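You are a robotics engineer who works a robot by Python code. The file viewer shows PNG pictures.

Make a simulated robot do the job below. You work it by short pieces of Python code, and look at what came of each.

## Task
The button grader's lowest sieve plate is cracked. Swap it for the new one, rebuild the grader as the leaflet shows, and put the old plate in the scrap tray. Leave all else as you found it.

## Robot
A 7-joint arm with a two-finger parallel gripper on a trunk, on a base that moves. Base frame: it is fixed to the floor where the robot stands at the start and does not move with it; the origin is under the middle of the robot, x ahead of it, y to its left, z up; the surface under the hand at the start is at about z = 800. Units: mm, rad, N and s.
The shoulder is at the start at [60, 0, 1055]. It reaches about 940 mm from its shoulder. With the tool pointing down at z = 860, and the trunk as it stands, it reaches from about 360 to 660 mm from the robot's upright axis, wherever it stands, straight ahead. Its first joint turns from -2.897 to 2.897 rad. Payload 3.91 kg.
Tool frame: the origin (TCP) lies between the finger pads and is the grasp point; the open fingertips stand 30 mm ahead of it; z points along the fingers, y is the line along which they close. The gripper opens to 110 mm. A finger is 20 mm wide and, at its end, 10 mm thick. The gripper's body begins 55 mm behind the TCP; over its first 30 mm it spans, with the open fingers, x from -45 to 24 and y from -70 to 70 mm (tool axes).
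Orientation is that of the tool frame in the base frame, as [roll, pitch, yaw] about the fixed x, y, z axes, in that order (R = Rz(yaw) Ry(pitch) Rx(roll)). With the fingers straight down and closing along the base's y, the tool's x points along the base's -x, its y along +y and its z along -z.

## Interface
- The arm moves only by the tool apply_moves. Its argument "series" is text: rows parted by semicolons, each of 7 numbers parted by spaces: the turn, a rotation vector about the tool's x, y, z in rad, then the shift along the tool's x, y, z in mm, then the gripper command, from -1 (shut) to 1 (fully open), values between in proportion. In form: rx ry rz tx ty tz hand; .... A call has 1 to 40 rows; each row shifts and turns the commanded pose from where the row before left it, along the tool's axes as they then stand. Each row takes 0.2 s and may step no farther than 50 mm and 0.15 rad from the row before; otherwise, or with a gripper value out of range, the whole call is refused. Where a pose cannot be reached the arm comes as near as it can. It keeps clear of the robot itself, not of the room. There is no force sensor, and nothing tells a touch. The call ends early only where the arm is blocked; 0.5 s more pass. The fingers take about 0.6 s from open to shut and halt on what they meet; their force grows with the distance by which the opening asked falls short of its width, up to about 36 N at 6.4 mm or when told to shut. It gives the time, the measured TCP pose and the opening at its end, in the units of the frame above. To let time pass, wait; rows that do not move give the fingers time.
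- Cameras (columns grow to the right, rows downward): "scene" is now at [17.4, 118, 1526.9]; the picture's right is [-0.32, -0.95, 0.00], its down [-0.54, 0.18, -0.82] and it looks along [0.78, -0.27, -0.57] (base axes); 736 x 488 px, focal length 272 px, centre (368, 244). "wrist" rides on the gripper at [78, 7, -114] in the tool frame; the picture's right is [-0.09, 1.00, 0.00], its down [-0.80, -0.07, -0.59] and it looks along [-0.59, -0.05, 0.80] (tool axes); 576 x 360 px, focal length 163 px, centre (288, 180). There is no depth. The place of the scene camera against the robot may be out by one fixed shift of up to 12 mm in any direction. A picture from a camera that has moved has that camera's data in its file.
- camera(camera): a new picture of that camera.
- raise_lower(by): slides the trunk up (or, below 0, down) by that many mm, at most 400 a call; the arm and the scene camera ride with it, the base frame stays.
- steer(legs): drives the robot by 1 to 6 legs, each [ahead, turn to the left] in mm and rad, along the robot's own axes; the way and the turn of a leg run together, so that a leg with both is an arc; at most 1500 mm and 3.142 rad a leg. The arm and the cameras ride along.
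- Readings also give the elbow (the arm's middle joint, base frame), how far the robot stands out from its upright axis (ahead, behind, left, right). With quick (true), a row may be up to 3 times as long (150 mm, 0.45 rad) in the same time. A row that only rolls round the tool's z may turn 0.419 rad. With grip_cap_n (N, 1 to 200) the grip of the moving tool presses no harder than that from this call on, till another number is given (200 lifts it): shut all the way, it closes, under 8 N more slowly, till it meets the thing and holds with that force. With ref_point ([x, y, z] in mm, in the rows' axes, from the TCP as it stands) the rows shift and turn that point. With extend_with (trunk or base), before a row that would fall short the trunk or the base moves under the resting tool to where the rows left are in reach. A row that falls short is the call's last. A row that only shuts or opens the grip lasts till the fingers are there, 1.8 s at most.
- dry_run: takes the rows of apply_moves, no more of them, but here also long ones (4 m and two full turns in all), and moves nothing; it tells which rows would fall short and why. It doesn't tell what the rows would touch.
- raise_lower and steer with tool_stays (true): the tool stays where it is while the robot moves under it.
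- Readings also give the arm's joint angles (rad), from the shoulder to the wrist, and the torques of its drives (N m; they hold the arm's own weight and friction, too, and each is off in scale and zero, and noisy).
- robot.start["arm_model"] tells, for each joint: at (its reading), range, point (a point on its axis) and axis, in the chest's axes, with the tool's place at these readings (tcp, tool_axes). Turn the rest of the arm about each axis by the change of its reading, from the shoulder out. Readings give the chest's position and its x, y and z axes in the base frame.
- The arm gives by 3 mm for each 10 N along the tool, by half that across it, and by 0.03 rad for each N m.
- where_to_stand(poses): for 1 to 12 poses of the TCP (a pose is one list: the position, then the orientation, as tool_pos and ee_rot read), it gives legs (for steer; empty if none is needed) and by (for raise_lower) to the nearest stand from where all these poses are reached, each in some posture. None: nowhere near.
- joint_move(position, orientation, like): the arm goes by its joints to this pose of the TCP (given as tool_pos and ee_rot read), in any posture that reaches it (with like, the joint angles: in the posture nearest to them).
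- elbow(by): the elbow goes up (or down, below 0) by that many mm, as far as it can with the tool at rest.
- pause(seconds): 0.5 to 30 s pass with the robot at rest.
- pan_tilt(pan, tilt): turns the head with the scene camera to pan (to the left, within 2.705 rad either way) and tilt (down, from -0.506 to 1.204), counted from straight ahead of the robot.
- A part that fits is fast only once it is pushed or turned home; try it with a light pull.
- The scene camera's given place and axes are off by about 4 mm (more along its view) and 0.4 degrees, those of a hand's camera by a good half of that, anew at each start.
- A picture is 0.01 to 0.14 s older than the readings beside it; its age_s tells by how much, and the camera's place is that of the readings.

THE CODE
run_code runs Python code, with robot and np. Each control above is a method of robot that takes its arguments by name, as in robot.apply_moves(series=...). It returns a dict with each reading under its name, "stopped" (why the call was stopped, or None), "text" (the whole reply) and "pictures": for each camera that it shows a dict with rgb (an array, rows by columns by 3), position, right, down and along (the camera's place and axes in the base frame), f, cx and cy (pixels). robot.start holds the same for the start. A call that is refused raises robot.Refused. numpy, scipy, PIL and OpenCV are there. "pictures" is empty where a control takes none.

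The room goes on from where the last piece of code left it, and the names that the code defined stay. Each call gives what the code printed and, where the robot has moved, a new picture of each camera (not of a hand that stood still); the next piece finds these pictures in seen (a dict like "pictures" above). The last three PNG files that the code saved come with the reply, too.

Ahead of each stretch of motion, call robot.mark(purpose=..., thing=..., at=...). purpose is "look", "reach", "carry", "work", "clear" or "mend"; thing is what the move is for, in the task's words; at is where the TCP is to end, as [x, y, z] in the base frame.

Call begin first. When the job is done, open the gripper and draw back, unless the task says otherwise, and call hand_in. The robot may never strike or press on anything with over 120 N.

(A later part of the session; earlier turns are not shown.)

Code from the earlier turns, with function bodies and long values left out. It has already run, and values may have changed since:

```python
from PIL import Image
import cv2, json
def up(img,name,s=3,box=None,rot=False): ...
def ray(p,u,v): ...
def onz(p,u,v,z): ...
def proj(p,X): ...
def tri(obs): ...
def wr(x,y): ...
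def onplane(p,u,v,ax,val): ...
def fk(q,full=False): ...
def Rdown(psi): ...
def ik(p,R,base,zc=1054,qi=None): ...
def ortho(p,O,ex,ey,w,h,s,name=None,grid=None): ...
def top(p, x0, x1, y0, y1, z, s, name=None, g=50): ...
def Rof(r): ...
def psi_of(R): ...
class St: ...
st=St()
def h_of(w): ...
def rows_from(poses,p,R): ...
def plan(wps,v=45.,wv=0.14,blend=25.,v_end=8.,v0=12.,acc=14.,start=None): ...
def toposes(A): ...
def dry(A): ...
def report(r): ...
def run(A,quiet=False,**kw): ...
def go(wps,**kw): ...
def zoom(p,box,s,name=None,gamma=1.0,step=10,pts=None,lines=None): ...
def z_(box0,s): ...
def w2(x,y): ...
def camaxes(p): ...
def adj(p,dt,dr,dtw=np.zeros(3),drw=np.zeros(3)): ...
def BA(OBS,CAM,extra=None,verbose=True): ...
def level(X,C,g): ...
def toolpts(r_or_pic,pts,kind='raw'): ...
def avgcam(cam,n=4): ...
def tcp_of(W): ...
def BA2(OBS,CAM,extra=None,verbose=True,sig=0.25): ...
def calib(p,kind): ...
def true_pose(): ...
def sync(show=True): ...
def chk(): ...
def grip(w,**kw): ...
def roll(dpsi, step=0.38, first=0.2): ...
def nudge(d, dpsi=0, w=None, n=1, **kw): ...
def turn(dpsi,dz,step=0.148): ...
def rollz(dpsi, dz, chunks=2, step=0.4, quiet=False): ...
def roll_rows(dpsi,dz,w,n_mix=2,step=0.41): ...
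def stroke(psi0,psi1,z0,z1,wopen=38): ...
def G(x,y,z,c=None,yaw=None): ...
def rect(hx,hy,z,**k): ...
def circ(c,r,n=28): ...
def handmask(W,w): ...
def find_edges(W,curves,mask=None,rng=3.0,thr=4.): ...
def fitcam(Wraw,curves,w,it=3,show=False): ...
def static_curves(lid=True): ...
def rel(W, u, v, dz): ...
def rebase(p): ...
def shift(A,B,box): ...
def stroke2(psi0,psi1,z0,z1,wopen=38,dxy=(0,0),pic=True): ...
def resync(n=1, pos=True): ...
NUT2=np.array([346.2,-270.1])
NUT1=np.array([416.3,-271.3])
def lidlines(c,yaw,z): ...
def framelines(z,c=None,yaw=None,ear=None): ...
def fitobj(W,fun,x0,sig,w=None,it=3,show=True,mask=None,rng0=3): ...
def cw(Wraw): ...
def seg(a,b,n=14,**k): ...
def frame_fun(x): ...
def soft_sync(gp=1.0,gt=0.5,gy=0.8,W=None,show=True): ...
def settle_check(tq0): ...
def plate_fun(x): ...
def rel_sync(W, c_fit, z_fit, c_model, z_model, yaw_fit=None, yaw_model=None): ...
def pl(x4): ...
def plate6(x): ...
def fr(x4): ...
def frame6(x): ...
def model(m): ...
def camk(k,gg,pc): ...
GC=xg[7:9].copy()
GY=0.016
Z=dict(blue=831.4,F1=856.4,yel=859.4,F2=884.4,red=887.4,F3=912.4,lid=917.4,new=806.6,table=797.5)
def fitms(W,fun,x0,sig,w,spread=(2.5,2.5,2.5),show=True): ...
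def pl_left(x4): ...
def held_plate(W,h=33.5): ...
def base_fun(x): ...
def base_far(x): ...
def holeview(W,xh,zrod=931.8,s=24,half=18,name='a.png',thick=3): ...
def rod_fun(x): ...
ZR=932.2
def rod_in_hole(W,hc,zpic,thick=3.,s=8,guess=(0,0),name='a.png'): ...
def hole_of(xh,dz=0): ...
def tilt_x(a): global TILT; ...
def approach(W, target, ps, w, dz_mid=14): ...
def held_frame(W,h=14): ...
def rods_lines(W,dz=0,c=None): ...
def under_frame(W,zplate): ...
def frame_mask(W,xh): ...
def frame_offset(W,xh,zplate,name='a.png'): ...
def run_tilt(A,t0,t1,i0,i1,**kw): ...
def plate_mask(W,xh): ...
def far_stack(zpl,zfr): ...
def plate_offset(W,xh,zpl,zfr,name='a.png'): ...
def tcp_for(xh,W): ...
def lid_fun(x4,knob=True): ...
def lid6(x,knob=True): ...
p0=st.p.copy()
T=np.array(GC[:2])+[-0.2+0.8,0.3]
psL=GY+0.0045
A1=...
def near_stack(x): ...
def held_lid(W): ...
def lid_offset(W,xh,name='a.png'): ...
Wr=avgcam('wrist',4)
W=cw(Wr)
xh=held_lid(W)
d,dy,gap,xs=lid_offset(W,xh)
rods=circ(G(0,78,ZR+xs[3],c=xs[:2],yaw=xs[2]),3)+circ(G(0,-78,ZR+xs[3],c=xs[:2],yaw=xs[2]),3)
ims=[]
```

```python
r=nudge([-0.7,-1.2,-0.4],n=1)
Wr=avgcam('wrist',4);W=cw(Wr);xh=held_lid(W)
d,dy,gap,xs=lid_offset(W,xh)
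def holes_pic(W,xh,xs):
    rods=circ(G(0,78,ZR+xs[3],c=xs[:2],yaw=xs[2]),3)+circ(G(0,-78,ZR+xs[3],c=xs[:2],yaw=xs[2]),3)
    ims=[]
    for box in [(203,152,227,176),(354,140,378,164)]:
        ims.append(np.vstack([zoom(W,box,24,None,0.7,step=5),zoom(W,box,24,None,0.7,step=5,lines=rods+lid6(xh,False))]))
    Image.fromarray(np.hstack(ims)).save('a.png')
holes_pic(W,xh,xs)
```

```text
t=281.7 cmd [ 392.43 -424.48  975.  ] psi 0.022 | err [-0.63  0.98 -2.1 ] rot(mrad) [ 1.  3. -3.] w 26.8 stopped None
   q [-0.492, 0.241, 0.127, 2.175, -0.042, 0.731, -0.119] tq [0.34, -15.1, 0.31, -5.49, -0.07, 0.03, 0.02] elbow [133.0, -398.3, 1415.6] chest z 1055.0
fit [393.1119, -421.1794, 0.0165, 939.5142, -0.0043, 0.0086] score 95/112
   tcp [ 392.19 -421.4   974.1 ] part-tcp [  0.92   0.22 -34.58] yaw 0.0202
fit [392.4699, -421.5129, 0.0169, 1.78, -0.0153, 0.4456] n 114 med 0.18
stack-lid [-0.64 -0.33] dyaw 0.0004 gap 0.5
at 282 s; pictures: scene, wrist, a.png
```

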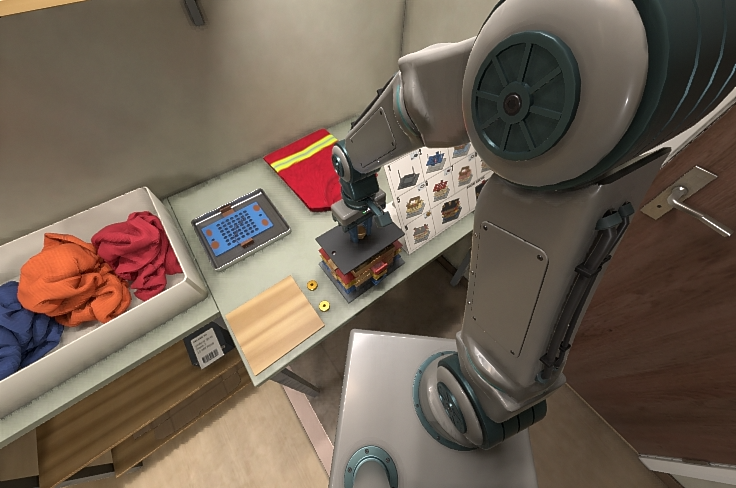

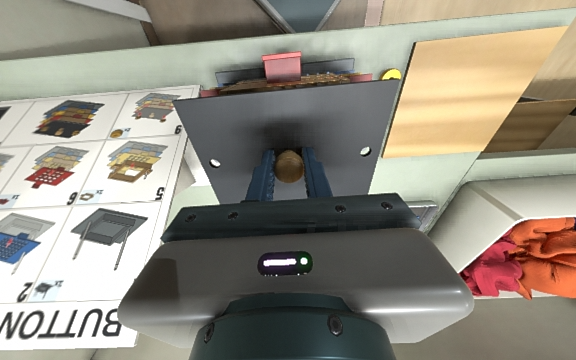

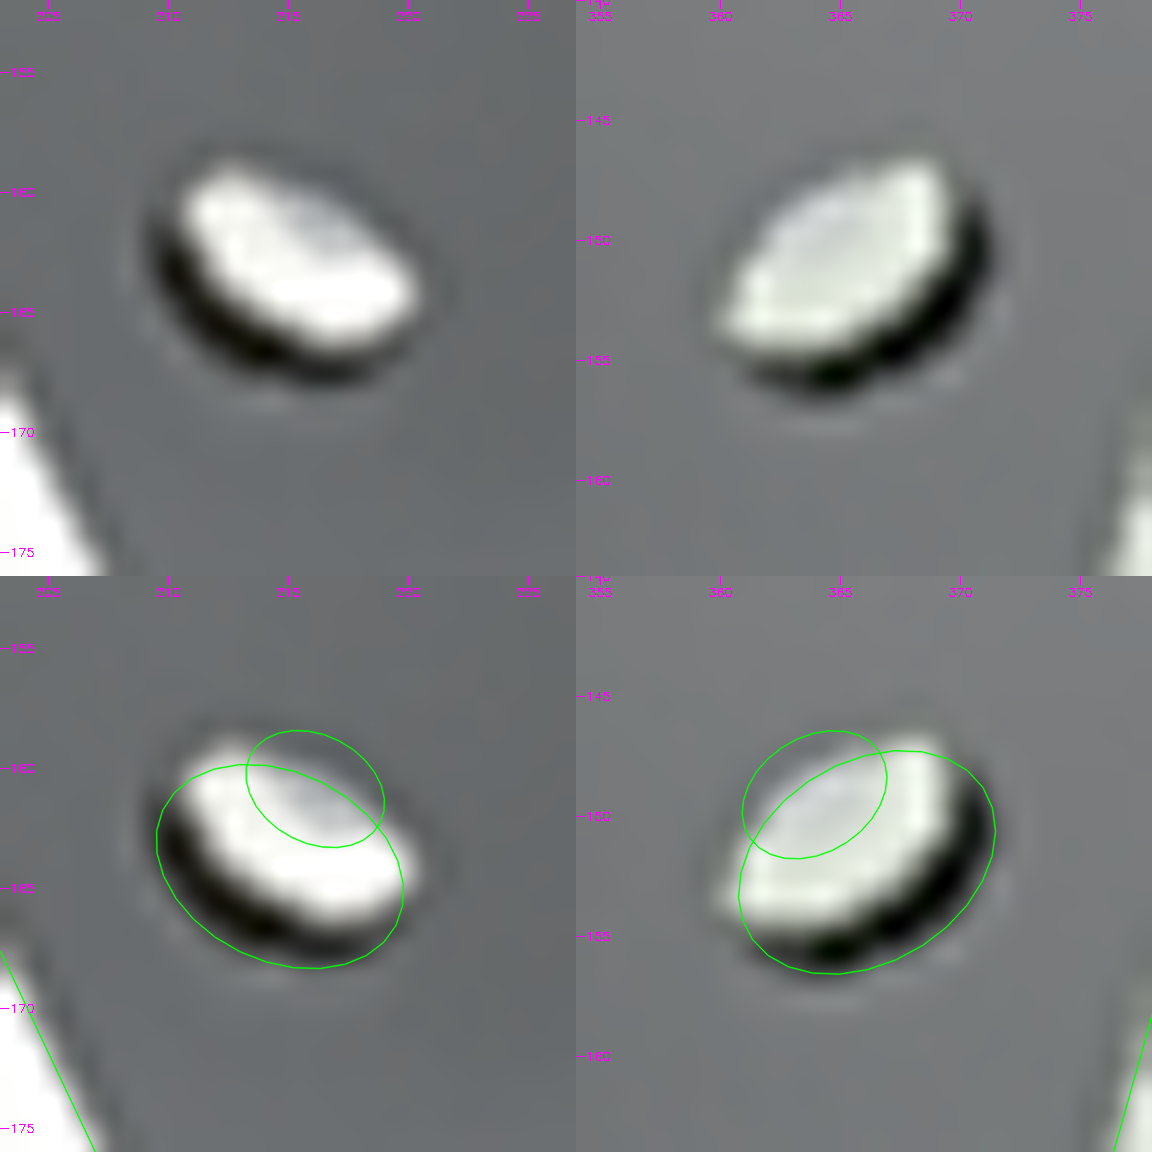

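```python
tq0=st.last['joint torques'][1]
p0=st.p.copy()
A=[np.r_[p0+[-0.1,-0.1,-dz],st.psi,0] for dz in (1,2.5,4.3,6.5,9)]
r=run(A);settle_check(tq0)
Wr=avgcam('wrist',3);W=cw(Wr);xh=held_lid(W)
d,dy,gap,xs=lid_offset(W,xh)
```

```text
t=282.9 cmd [ 392.33 -424.58  966.  ] psi 0.022 | err [-1.13  0.58  0.1 ] rot(mrad) [ 1.  3. -3.] w 26.8 stopped None
   q [-0.492, 0.255, 0.127, 2.185, -0.045, 0.709, -0.115] tq [-0.32, -16.0, 0.33, -5.38, -0.17, 0.08, 0.1] elbow [138.0, -397.9, 1413.4] chest z 1055.0
  dz 0.1 tq2 change -0.9
fit [391.8052, -422.072, 0.0165, 930.148, -0.001, 0.0083] score 63/115
   tcp [ 391.54 -422.21  964.69] part-tcp [  0.27   0.14 -34.54] yaw 0.0197
fit [392.5802, -421.9933, 0.0169, 0.7262, 0.0413, 0.6141] n 111 med 0.20
stack-lid [0.78 0.08] dyaw 0.0004 gap -7.8
at 283 s; pictures: scene, wrist, a.png
```

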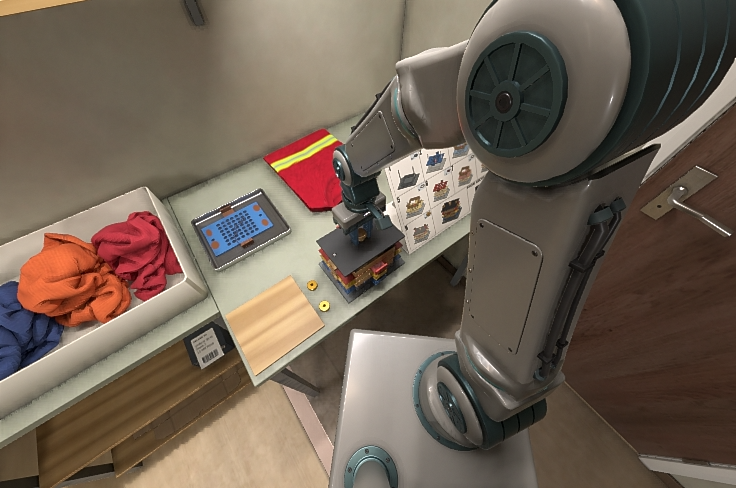

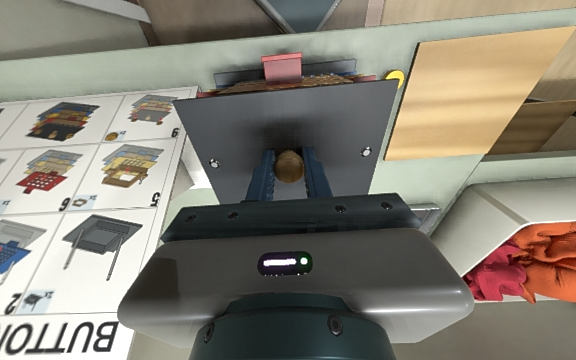

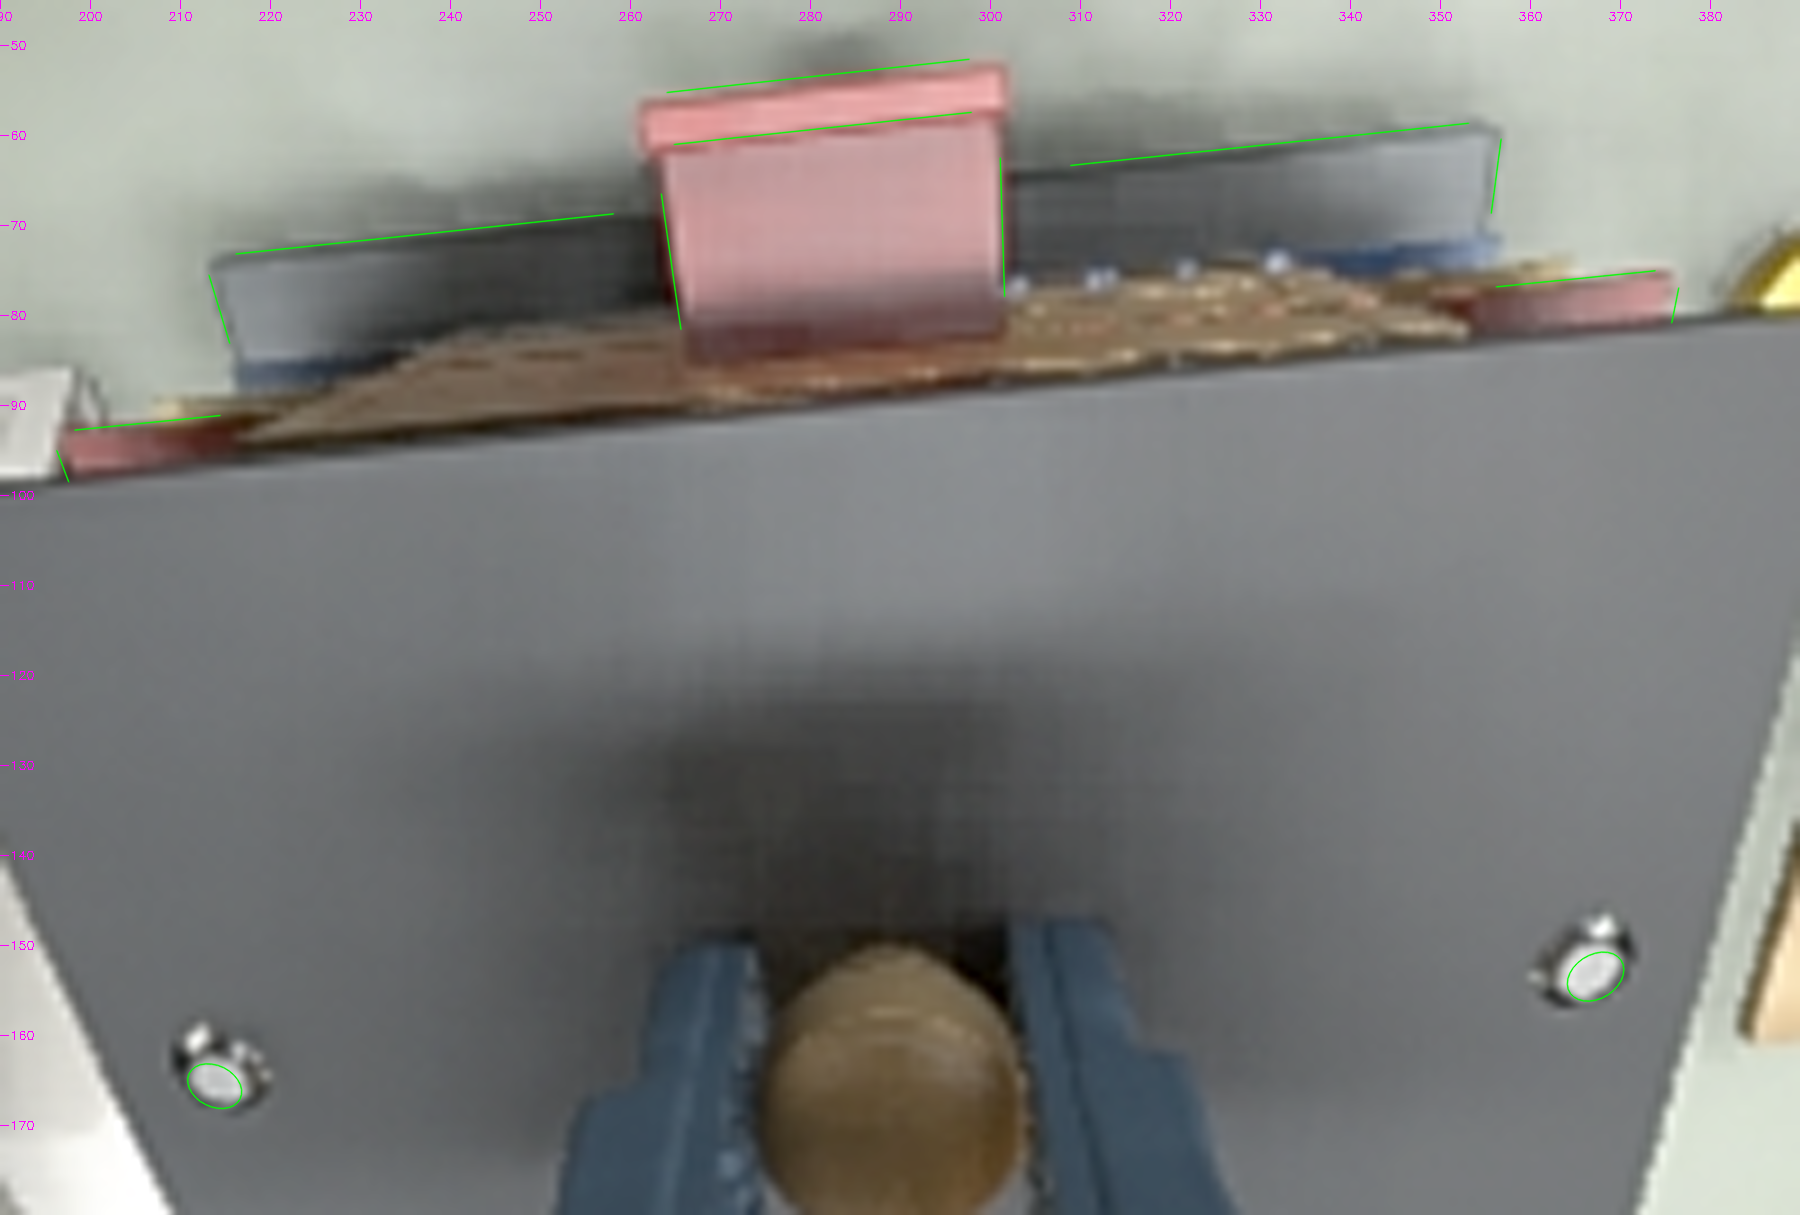

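```python
tq0=st.last['joint torques'][1]
p0=st.p.copy()
A=[np.r_[p0+[0.5*f,0,-12.9*f],st.psi,0] for f in (0.35,0.7,0.9,1)]
r=run(A);settle_check(tq0)
Wr=avgcam('wrist',3);W=cw(Wr);xh=held_lid(W)
d,dy,gap,xs=lid_offset(W,xh)
WL=W;XSL=xs
```

```text
t=284.0 cmd [ 392.83 -424.58  953.1 ] psi 0.022 | err [-0.13  1.38 -0.7 ] rot(mrad) [ 1.  3. -3.] w 26.8 stopped None
   q [-0.496, 0.281, 0.126, 2.194, -0.052, 0.674, -0.11] tq [-0.47, -16.48, 0.51, -5.18, -0.09, 0.07, 0.1] elbow [147.0, -396.9, 1410.6] chest z 1055.0
  dz -0.7 tq2 change -0.5
fit [394.4107, -422.5662, 0.0158, 919.6014, 0.0028, 0.0035] score 85/114
   tcp [ 393.32 -422.42  953.92] part-tcp [  1.09  -0.15 -34.32] yaw 0.0187
fit [393.9363, -422.2563, 0.0157, 1.9663, -0.047, 0.8379] n 109 med 0.22
stack-lid [-0.47  0.31] dyaw -0.0001 gap -19.6
at 284 s; pictures: scene, wrist, a.png
```

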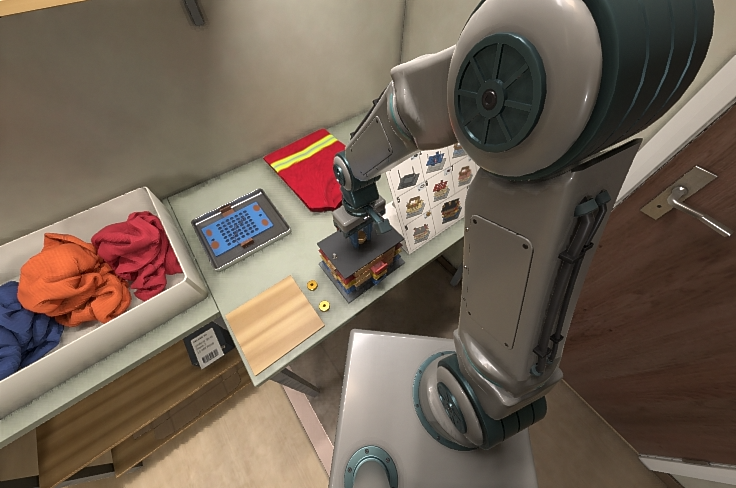

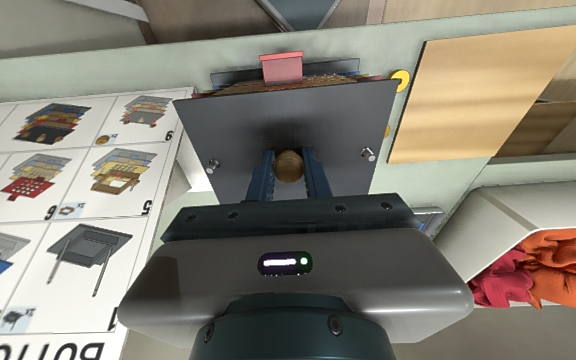

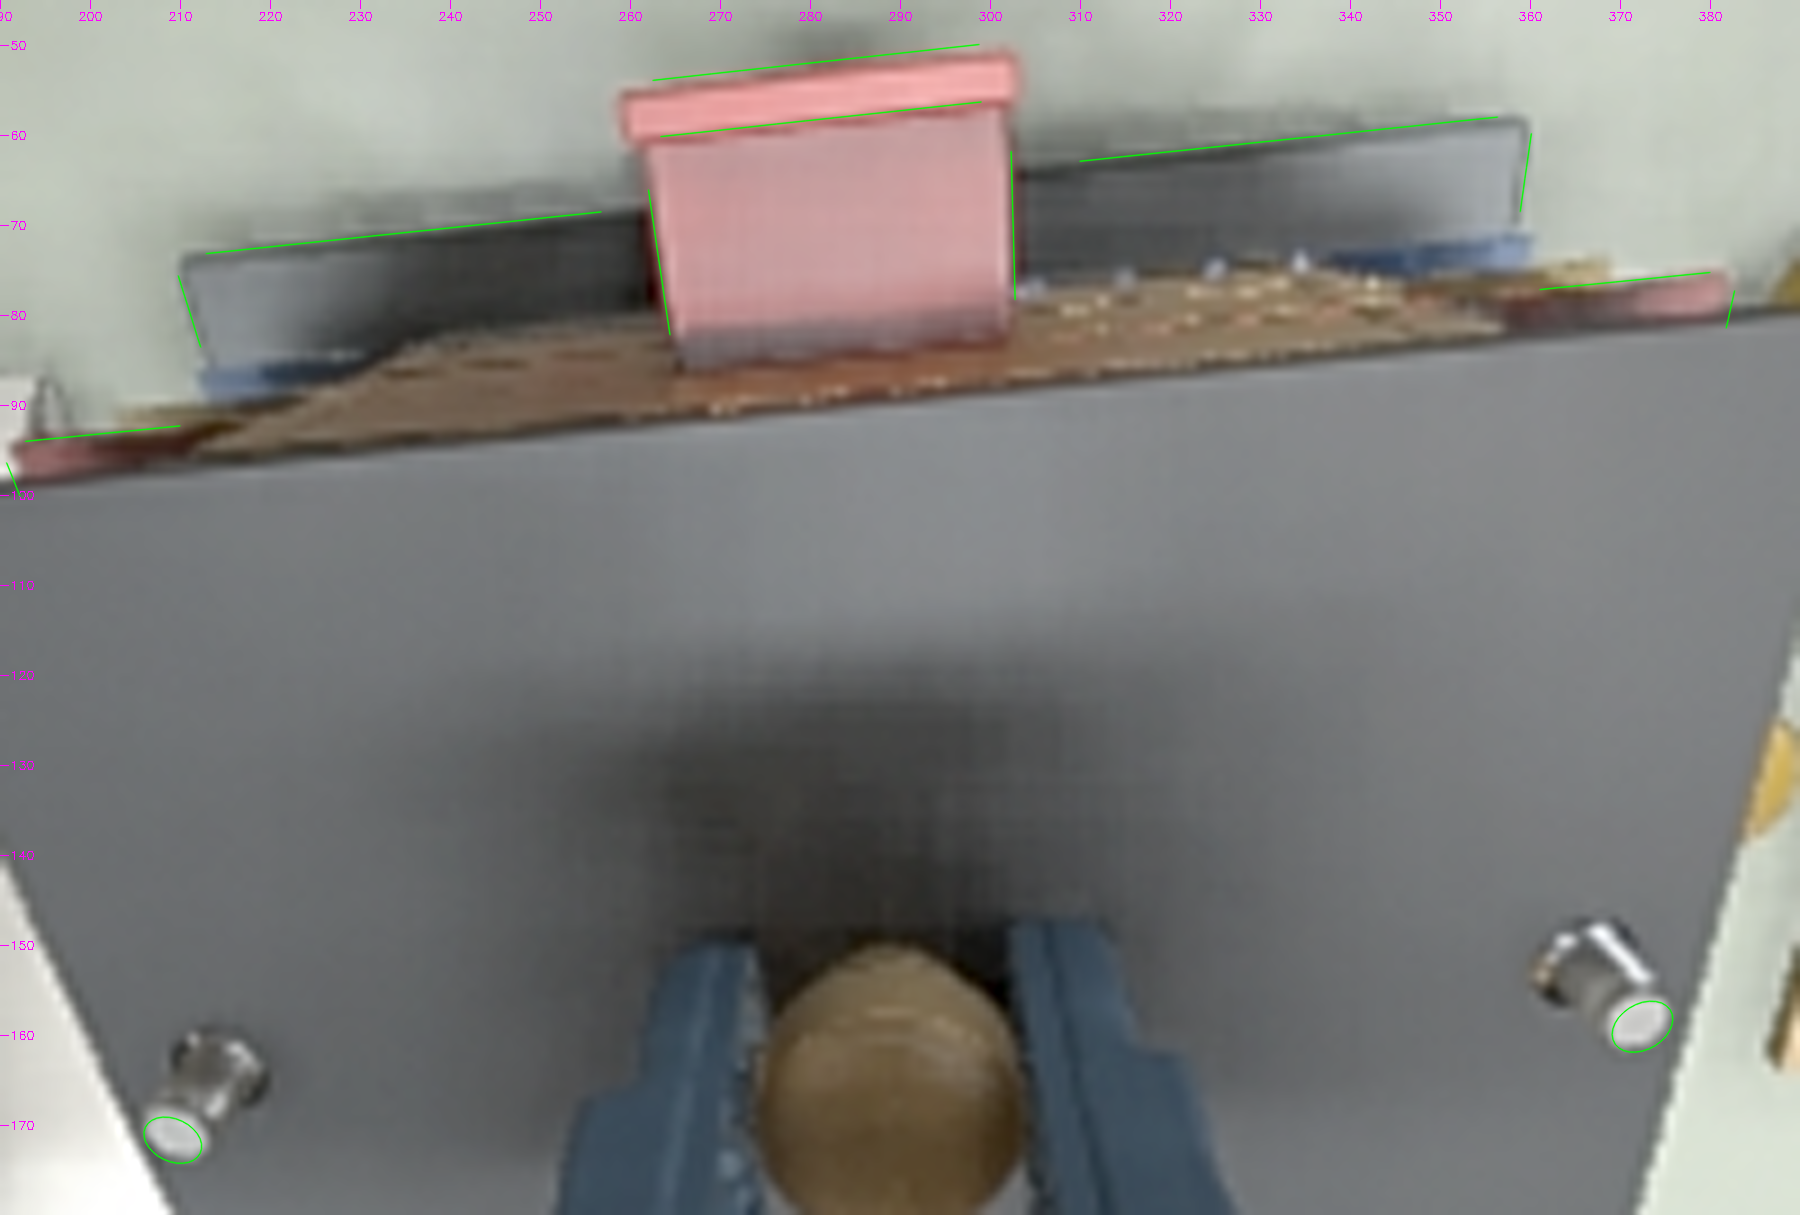

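```python
robot.mark(purpose='clear',thing='lid',at=[393,-423,984])
grip(40)
Wr=avgcam('wrist',2);W=cw(Wr);xl=fitms(W,lambda x:lid6(x,False),[*GC,GY,917.4,0,0],[2,2,.01,1.5,.003,.003],40,spread=(1,1,1));print(W['tcp'],st.last['tool_pos'])
print(NUT1,NUT2)
p0=st.p.copy()
N=np.array(NUT1[:2],float)
A1=plan([(p0[0],p0[1],978,st.psi,40,22),(p0[0]+3,p0[1]+16,987,st.psi-0.16,40),(N[0]-2,N[1]-8,975,-1.50,40),(N[0],N[1]+1,925,-1.571,40),(N[0],N[1]+0.5,856,-1.571,40,30)],v=40,blend=[8,12,22,12],v_end=6)
print(A1.round(2))
robot.mark(purpose='reach',thing='first nut',at=[N[0],N[1],829.5])
r=run(A1)
Wr=avgcam('wrist',4);W=cw(Wr);print(W['tcp'])
_=zoom(W,(240,100,340,200),12,'a.png',0.8,lines=circ([N[0],N[1],812.7],14)+circ([N[0],N[1],812.7],4))
```

```text
grip -> 40.5 t 284.6 None
fit [394.5783, -422.4062, 0.0143, 918.6834, 0.0022, 0.0007] score 79/115
[ 393.53 -422.22  953.83] [392.9, -423.0, 952.4]
[ 416.3 -271.3] [ 346.2 -270.1]
[[ 392.83 -424.57  970.56    0.02   40.  ]
 [ 394.39 -416.25  982.69   -0.06   40.  ]
 [ 396.57 -403.37  986.52   -0.19   40.  ]
 [ 398.39 -390.66  985.34   -0.33   40.  ]
 [ 400.2  -377.95  984.16   -0.46   40.  ]
 [ 402.02 -365.24  982.98   -0.59   40.  ]
 [ 403.84 -352.54  981.8    -0.73   40.  ]
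 [ 405.65 -339.83  980.62   -0.86   40.  ]
 [ 407.47 -327.12  979.44   -1.     40.  ]
 [ 409.28 -314.41  978.26   -1.13   40.  ]
 [ 411.1  -301.71  977.08   -1.26   40.  ]
 [ 412.91 -289.    975.9    -1.4    40.  ]
 [ 414.95 -276.4   958.31   -1.52   40.  ]
 [ 416.23 -270.63  921.97   -1.57   40.  ]
 [ 416.3  -270.53  892.78   -1.57   40.  ]
 [ 416.3  -270.71  868.13   -1.57   40.  ]
 [ 416.3  -270.8   856.     -1.57   40.  ]]
t=288.4 cmd [ 416.3 -270.8  856. ] psi -1.571 | err [0.8 1.  0.2] rot(mrad) [ 2. -2. -2.] w 40.5 stopped None
   q [-1.005, 0.557, -0.023, 2.129, 0.031, 0.454, 1.782] tq [0.18, -20.45, 0.34, -3.84, -0.01, 0.0, 0.04] elbow [234.8, -310.6, 1359.8] chest z 1055.0
[ 416.84 -268.38  852.95]
at 288 s; pictures: scene, wrist, a.png
```

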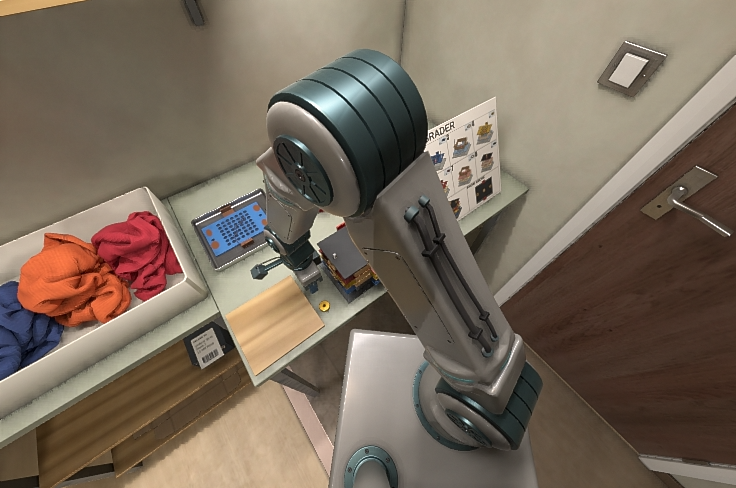

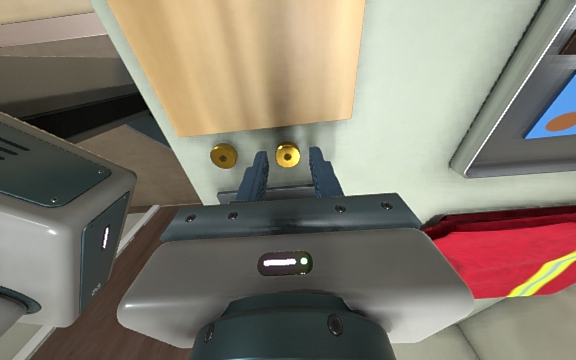

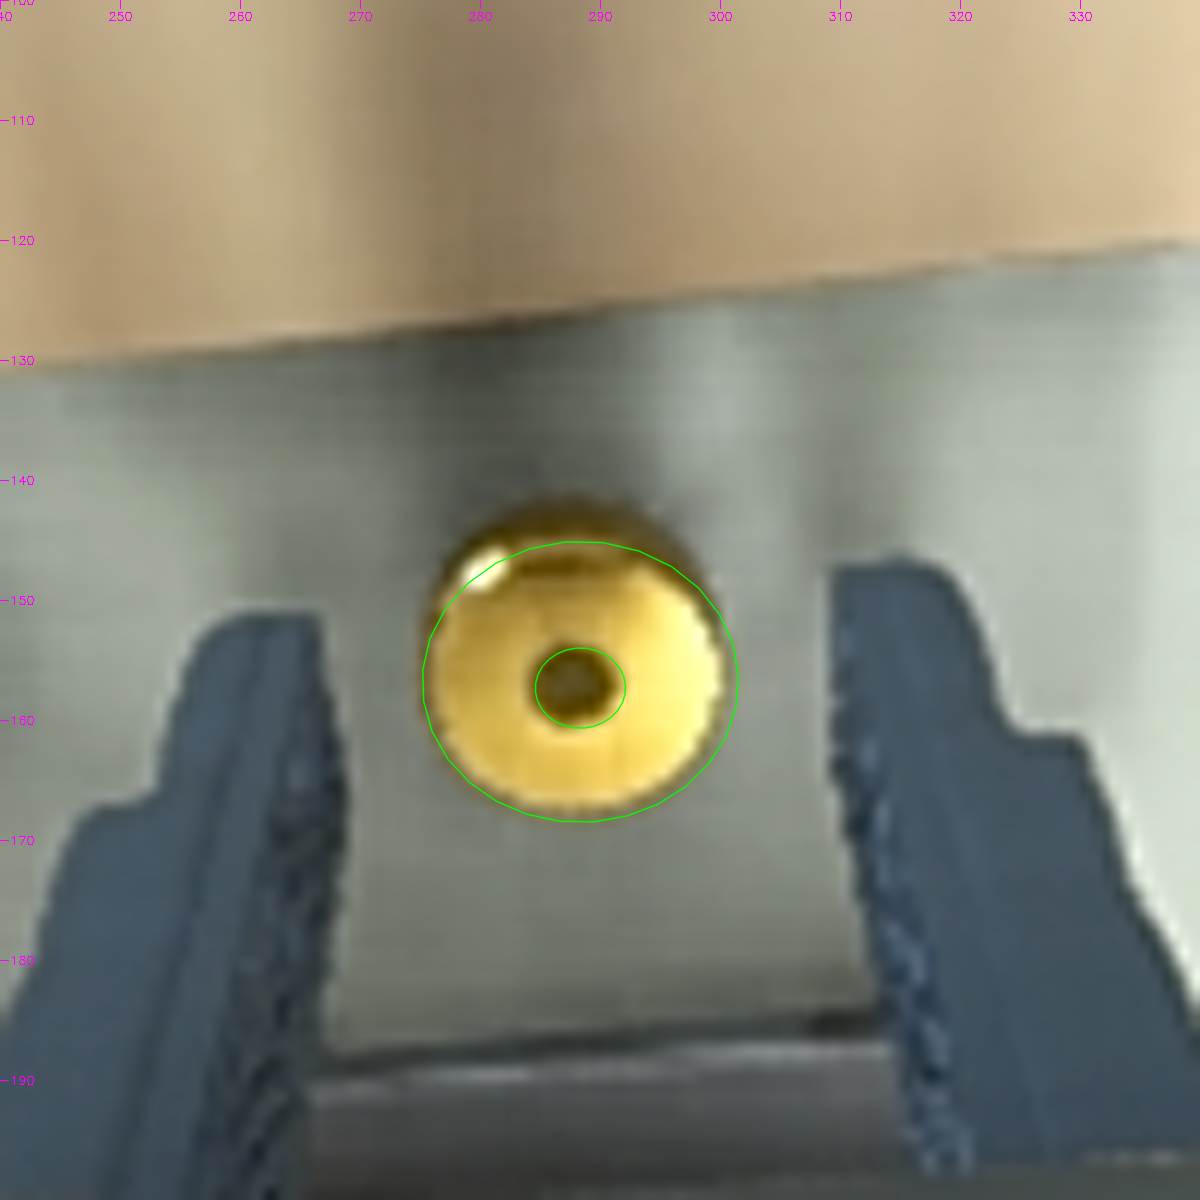

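```python
def nut_px(W,u0=288.8,v0=165.6,r=6.0,it=4,dark=True):
    a=W['rgb'].astype(float);L=a[...,0]*0.5+a[...,1]*0.5
    vv,uu=np.mgrid[:L.shape[0],:L.shape[1]];uu=uu+.5;vv=vv+.5
    for _ in range(it):
        d=np.hypot(uu-u0,vv-v0);m=d<r;ring=(d>r)&(d<r+1.5)
        # local plane of the face's brightness
        Aq=np.c_[np.ones(ring.sum()),uu[ring]-u0,vv[ring]-v0];c=np.linalg.lstsq(Aq,L[ring],rcond=None)[0]
        bg=c[0]+c[1]*(uu[m]-u0)+c[2]*(vv[m]-v0);lo=np.percentile(L[m],15)
        w=np.clip((bg-L[m])/(bg-lo+1e-6),0,1);w=np.clip((w-0.15)/0.7,0,1)
        u0=(w*uu[m]).sum()/w.sum();v0=(w*vv[m]).sum()/w.sum()
    return np.array([u0,v0]),np.sqrt(w.sum()/np.pi)
uv,rr=nut_px(W,287.7,157,5.2);print(uv,rr)
zt=(W['tcp'][2]+st.last['tool_pos'][2]*1.0+st.p[2])/3;print(zt)
o=rel(Wr,*uv,zt-812.7);print(o)
print('centred px',proj(W,W['tcp']+W['R'][:,2]*18))
t=st.p+np.array([o[0],o[1]-0.6,830.7-zt]);print(t)
go([(t[0],t[1],t[2]+12,-1.571+0.002,40),(*t,-1.571+0.002,40)],v=12,v_end=4,blend=5)
Wr=avgcam('wrist',4);W=cw(Wr);print(W['tcp'])
uv,rr=nut_px(W);print(uv,rr);print(rel(Wr,*uv,18))
c=onz(W,*uv,W['tcp'][2]-18)
_=zoom(W,(240,110,340,200),12,'a.png',0.8,lines=circ(c,14)+circ(c,3.5))
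```

```text
[287.68 156.97] 3.5601252982635025
855.0495722034811
[ -1.28  -3.54 -42.35]
centred px [288.78 165.91]
[ 415.02 -274.94  831.65]
t=289.4 cmd [ 415.02 -274.94  831.65] psi -1.569 | err [1.58 1.64 0.25] rot(mrad) [ 4. -2. -4.] w 40.5 stopped None
   q [-0.993, 0.609, -0.021, 2.136, 0.037, 0.393, 1.768] tq [-0.4, -20.14, 0.02, -3.42, -0.07, 0.01, 0.09] elbow [248.9, -308.5, 1343.3] chest z 1055.0
[ 416.7  -273.35  830.66]
[291.24 171.85] 5.002135275464551
[  1.82  -6.84 -18.  ]
at 289 s; pictures: scene, wrist, a.png
```

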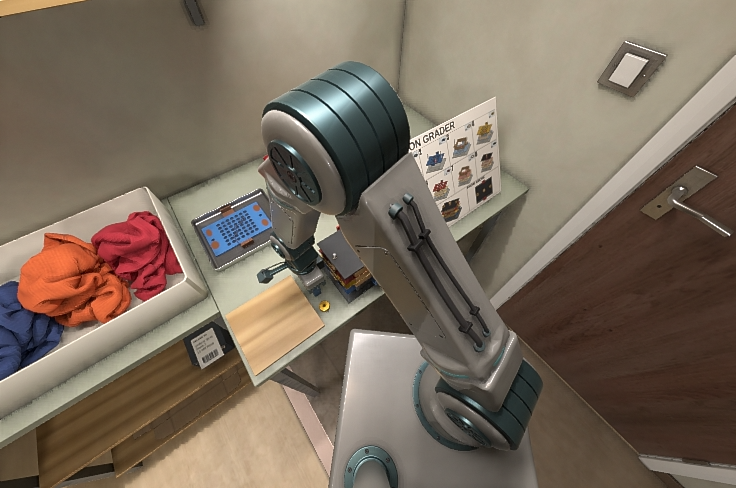

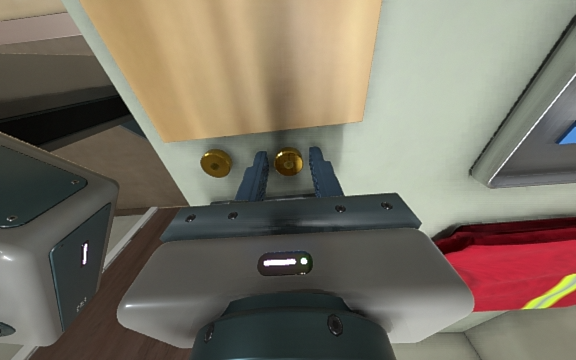

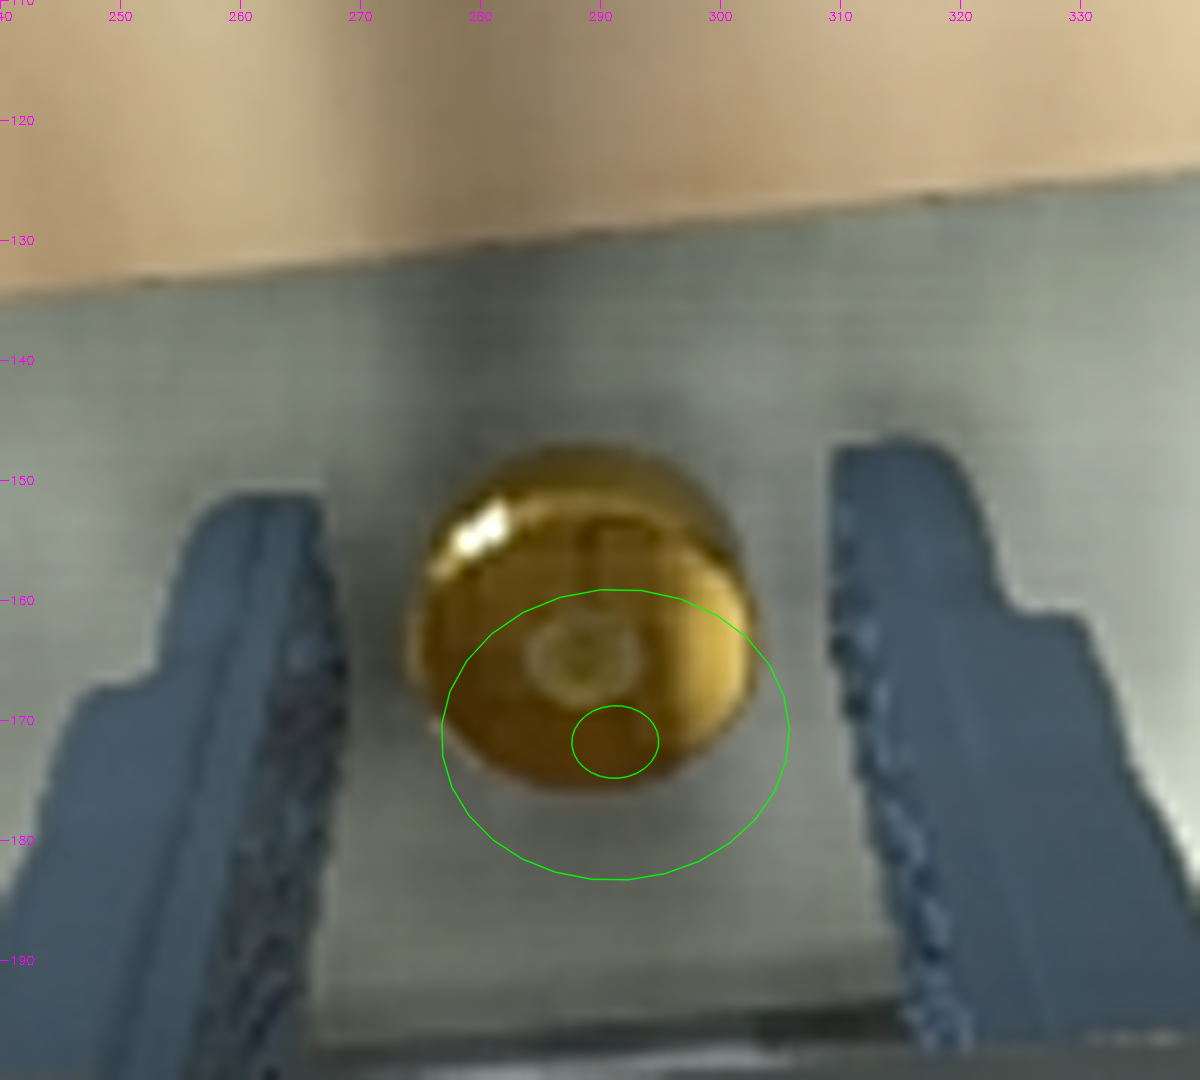

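```python
grip(0)
Wr=avgcam('wrist',5);W=cw(Wr);print(W['tcp'],st.last['tool_pos'])
c=onz(W,288.6,164.9,W['tcp'][2]-18.5);print(c-W['tcp'])
a=zoom(W,(268,140,310,182),20,None,0.6,step=5);b=zoom(W,(268,140,310,182),20,None,0.6,step=5,lines=circ(c,13.2)+circ(c,4.4)+circ(c-[0,0,8],14))
Image.fromarray(np.hstack([a,b])).save('a.png')
```

```text
grip -> 24.9 t 290.0 None
[ 414.72 -275.57  829.7 ] [415.5, -274.6, 830.0]
[ -0.09   0.81 -18.5 ]
at 290 s; pictures: scene, wrist, a.png
```

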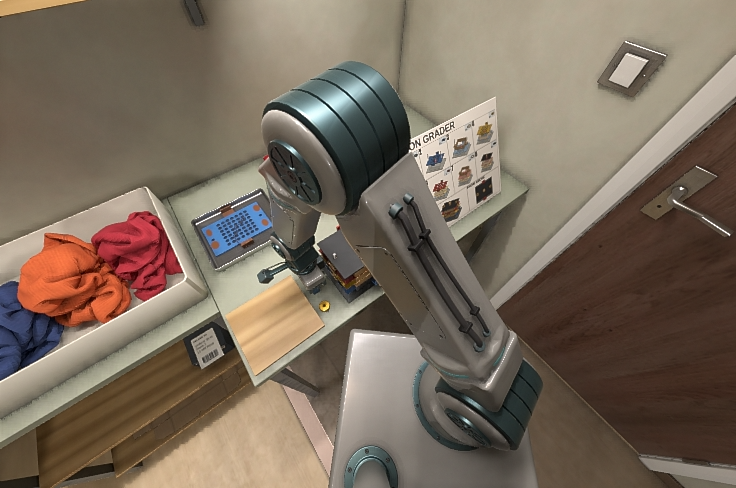

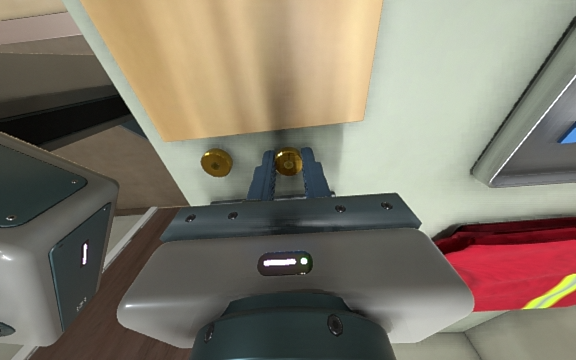

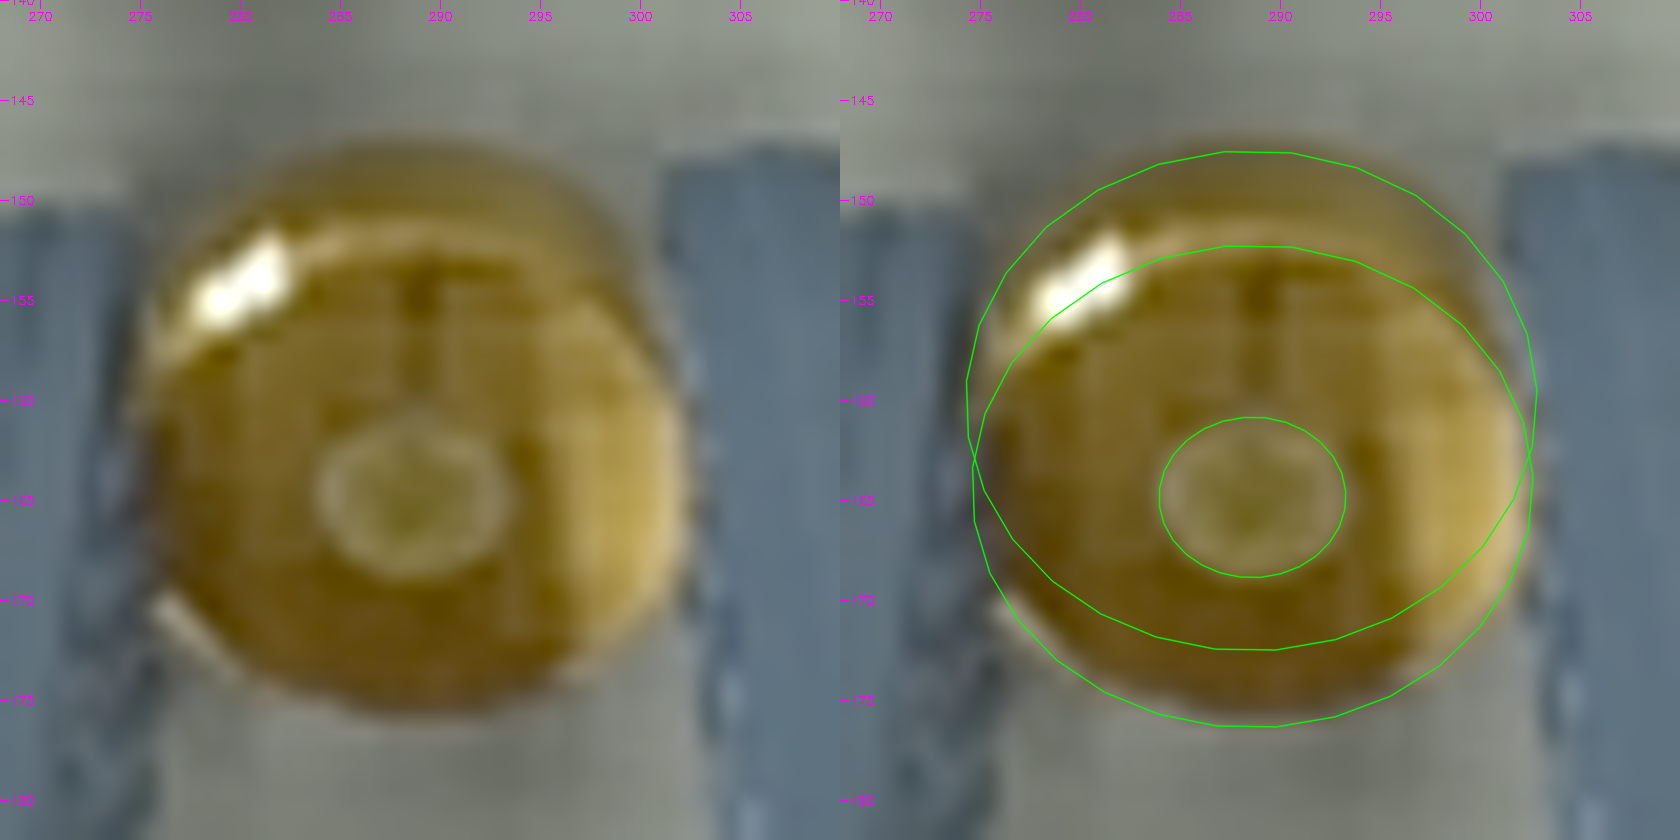

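```python
NOFF=np.array([1.0,0.0,18.0])   # nut's top centre in the tool frame
RRp=G(0,-78,ZR);RLp=G(0,78,ZR)
def Rz_tool(psi): return np.array([[-np.cos(psi),-np.sin(psi),0],[-np.sin(psi),np.cos(psi),0],[0,0,-1]])
print(Rz_tool(st.psi).round(3),st.R.round(3))
psN=2.35
T=RRp[:2]-(Rz_tool(psN)@NOFF)[:2];print(T)
p0=st.p.copy()
A1=plan([(p0[0],p0[1],860,st.psi,0,22),(p0[0],p0[1]+1,915,st.psi,0,36),(p0[0]-2,p0[1]-10,988,st.psi+0.45,0),(T[0],T[1]+5,990,psN-0.12,0),(T[0],T[1],971.5,psN,0,20)],v=40,wv=0.145,v0=6,blend=[8,12,30,10],v_end=5)
print(len(A1));print(A1.round(2));print(dry(A1))
```

```text
[[-0.  1.  0.]
 [ 1.  0.  0.]
 [ 0.  0. -1.]] [[-0.  1.  0.]
 [ 1.  0.  0.]
 [ 0.  0. -1.]]
[ 392.87 -499.76]
32
[[ 415.02 -274.94  844.37   -1.57    0.  ]
 [ 415.02 -274.78  868.69   -1.57    0.  ]
 [ 415.02 -274.16  903.24   -1.57    0.  ]
 [ 414.54 -276.61  932.68   -1.46    0.  ]
 [ 413.9  -280.1   955.88   -1.32    0.  ]
 [ 413.26 -283.85  978.     -1.17    0.  ]
 [ 412.49 -290.49  987.89   -1.03    0.  ]
 [ 411.63 -299.41  988.14   -0.89    0.  ]
 [ 410.77 -308.37  988.22   -0.75    0.  ]
 [ 409.91 -317.33  988.31   -0.6     0.  ]
 [ 409.05 -326.29  988.39   -0.46    0.  ]
 [ 408.19 -335.25  988.48   -0.32    0.  ]
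 [ 407.33 -344.21  988.56   -0.17    0.  ]
 [ 406.47 -353.16  988.65   -0.03    0.  ]
 [ 405.61 -362.12  988.74    0.11    0.  ]
 [ 404.75 -371.08  988.82    0.26    0.  ]
 [ 403.89 -380.04  988.91    0.4     0.  ]
 [ 403.03 -389.    988.99    0.54    0.  ]
 [ 402.17 -397.96  989.08    0.68    0.  ]
 [ 401.31 -406.91  989.16    0.83    0.  ]
 [ 400.45 -415.87  989.25    0.97    0.  ]
 [ 399.59 -424.83  989.33    1.11    0.  ]
 [ 398.73 -433.79  989.42    1.26    0.  ]
 [ 397.87 -442.75  989.5     1.4     0.  ]
 [ 397.01 -451.71  989.59    1.54    0.  ]
 [ 396.15 -460.67  989.68    1.69    0.  ]
 [ 395.29 -469.62  989.76    1.83    0.  ]
 [ 394.43 -478.58  989.85    1.97    0.  ]
 [ 393.57 -487.54  989.93    2.11    0.  ]
 [ 392.92 -494.66  988.46    2.23    0.  ]
 [ 392.87 -497.98  978.06    2.31    0.  ]
 [ 392.87 -499.76  971.5     2.35    0.  ]]
every row is in reach
at 290 s; pictures: scene, wrist
```

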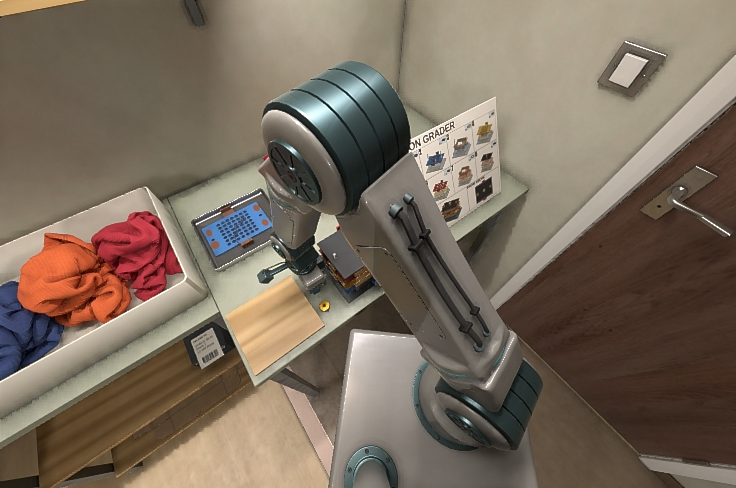

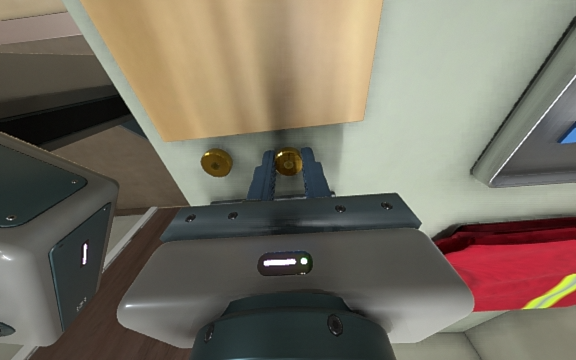

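```python
robot.mark(purpose='carry',thing='first nut, onto the right rod',at=[T[0],T[1],956])
r=run(A1)
Wr=avgcam('wrist',5);W=cw(Wr);print(W['tcp'],st.last['tool_pos'])
xl=fitms(W,lambda x:lid6(x,False)[:4]+circ(G(0,0,x[3]+25,c=x[:2],yaw=x[2]),12.5),[*GC,GY,917.4,0,0],[2,2,.005,1.5,.003,.003],25,spread=(1.5,1.5,1.5))
_=zoom(W,(150,30,450,230),6,'a.png',0.7,lines=lid6(xl)+circ(RRp,3)+circ(RLp,3))
```

```text
t=296.9 cmd [ 392.87 -499.76  971.5 ] psi 2.350 | err [-1.47 -0.04  1.5 ] rot(mrad) [ 2.  3. -5.] w 24.9 stopped None
   q [-0.019, 0.304, 0.459, 2.122, -0.192, 0.757, -2.492] tq [-0.25, -15.11, 1.04, -5.26, -0.25, -0.02, 0.1] elbow [130.5, -452.6, 1408.1] chest z 1055.1
[ 390.7  -498.28  972.78] [391.4, -499.8, 973.0]
fit [392.3054, -422.0446, 0.0145, 917.2694, 0.0002, -0.0002] score 26/37
at 297 s; pictures: scene, wrist, a.png
```

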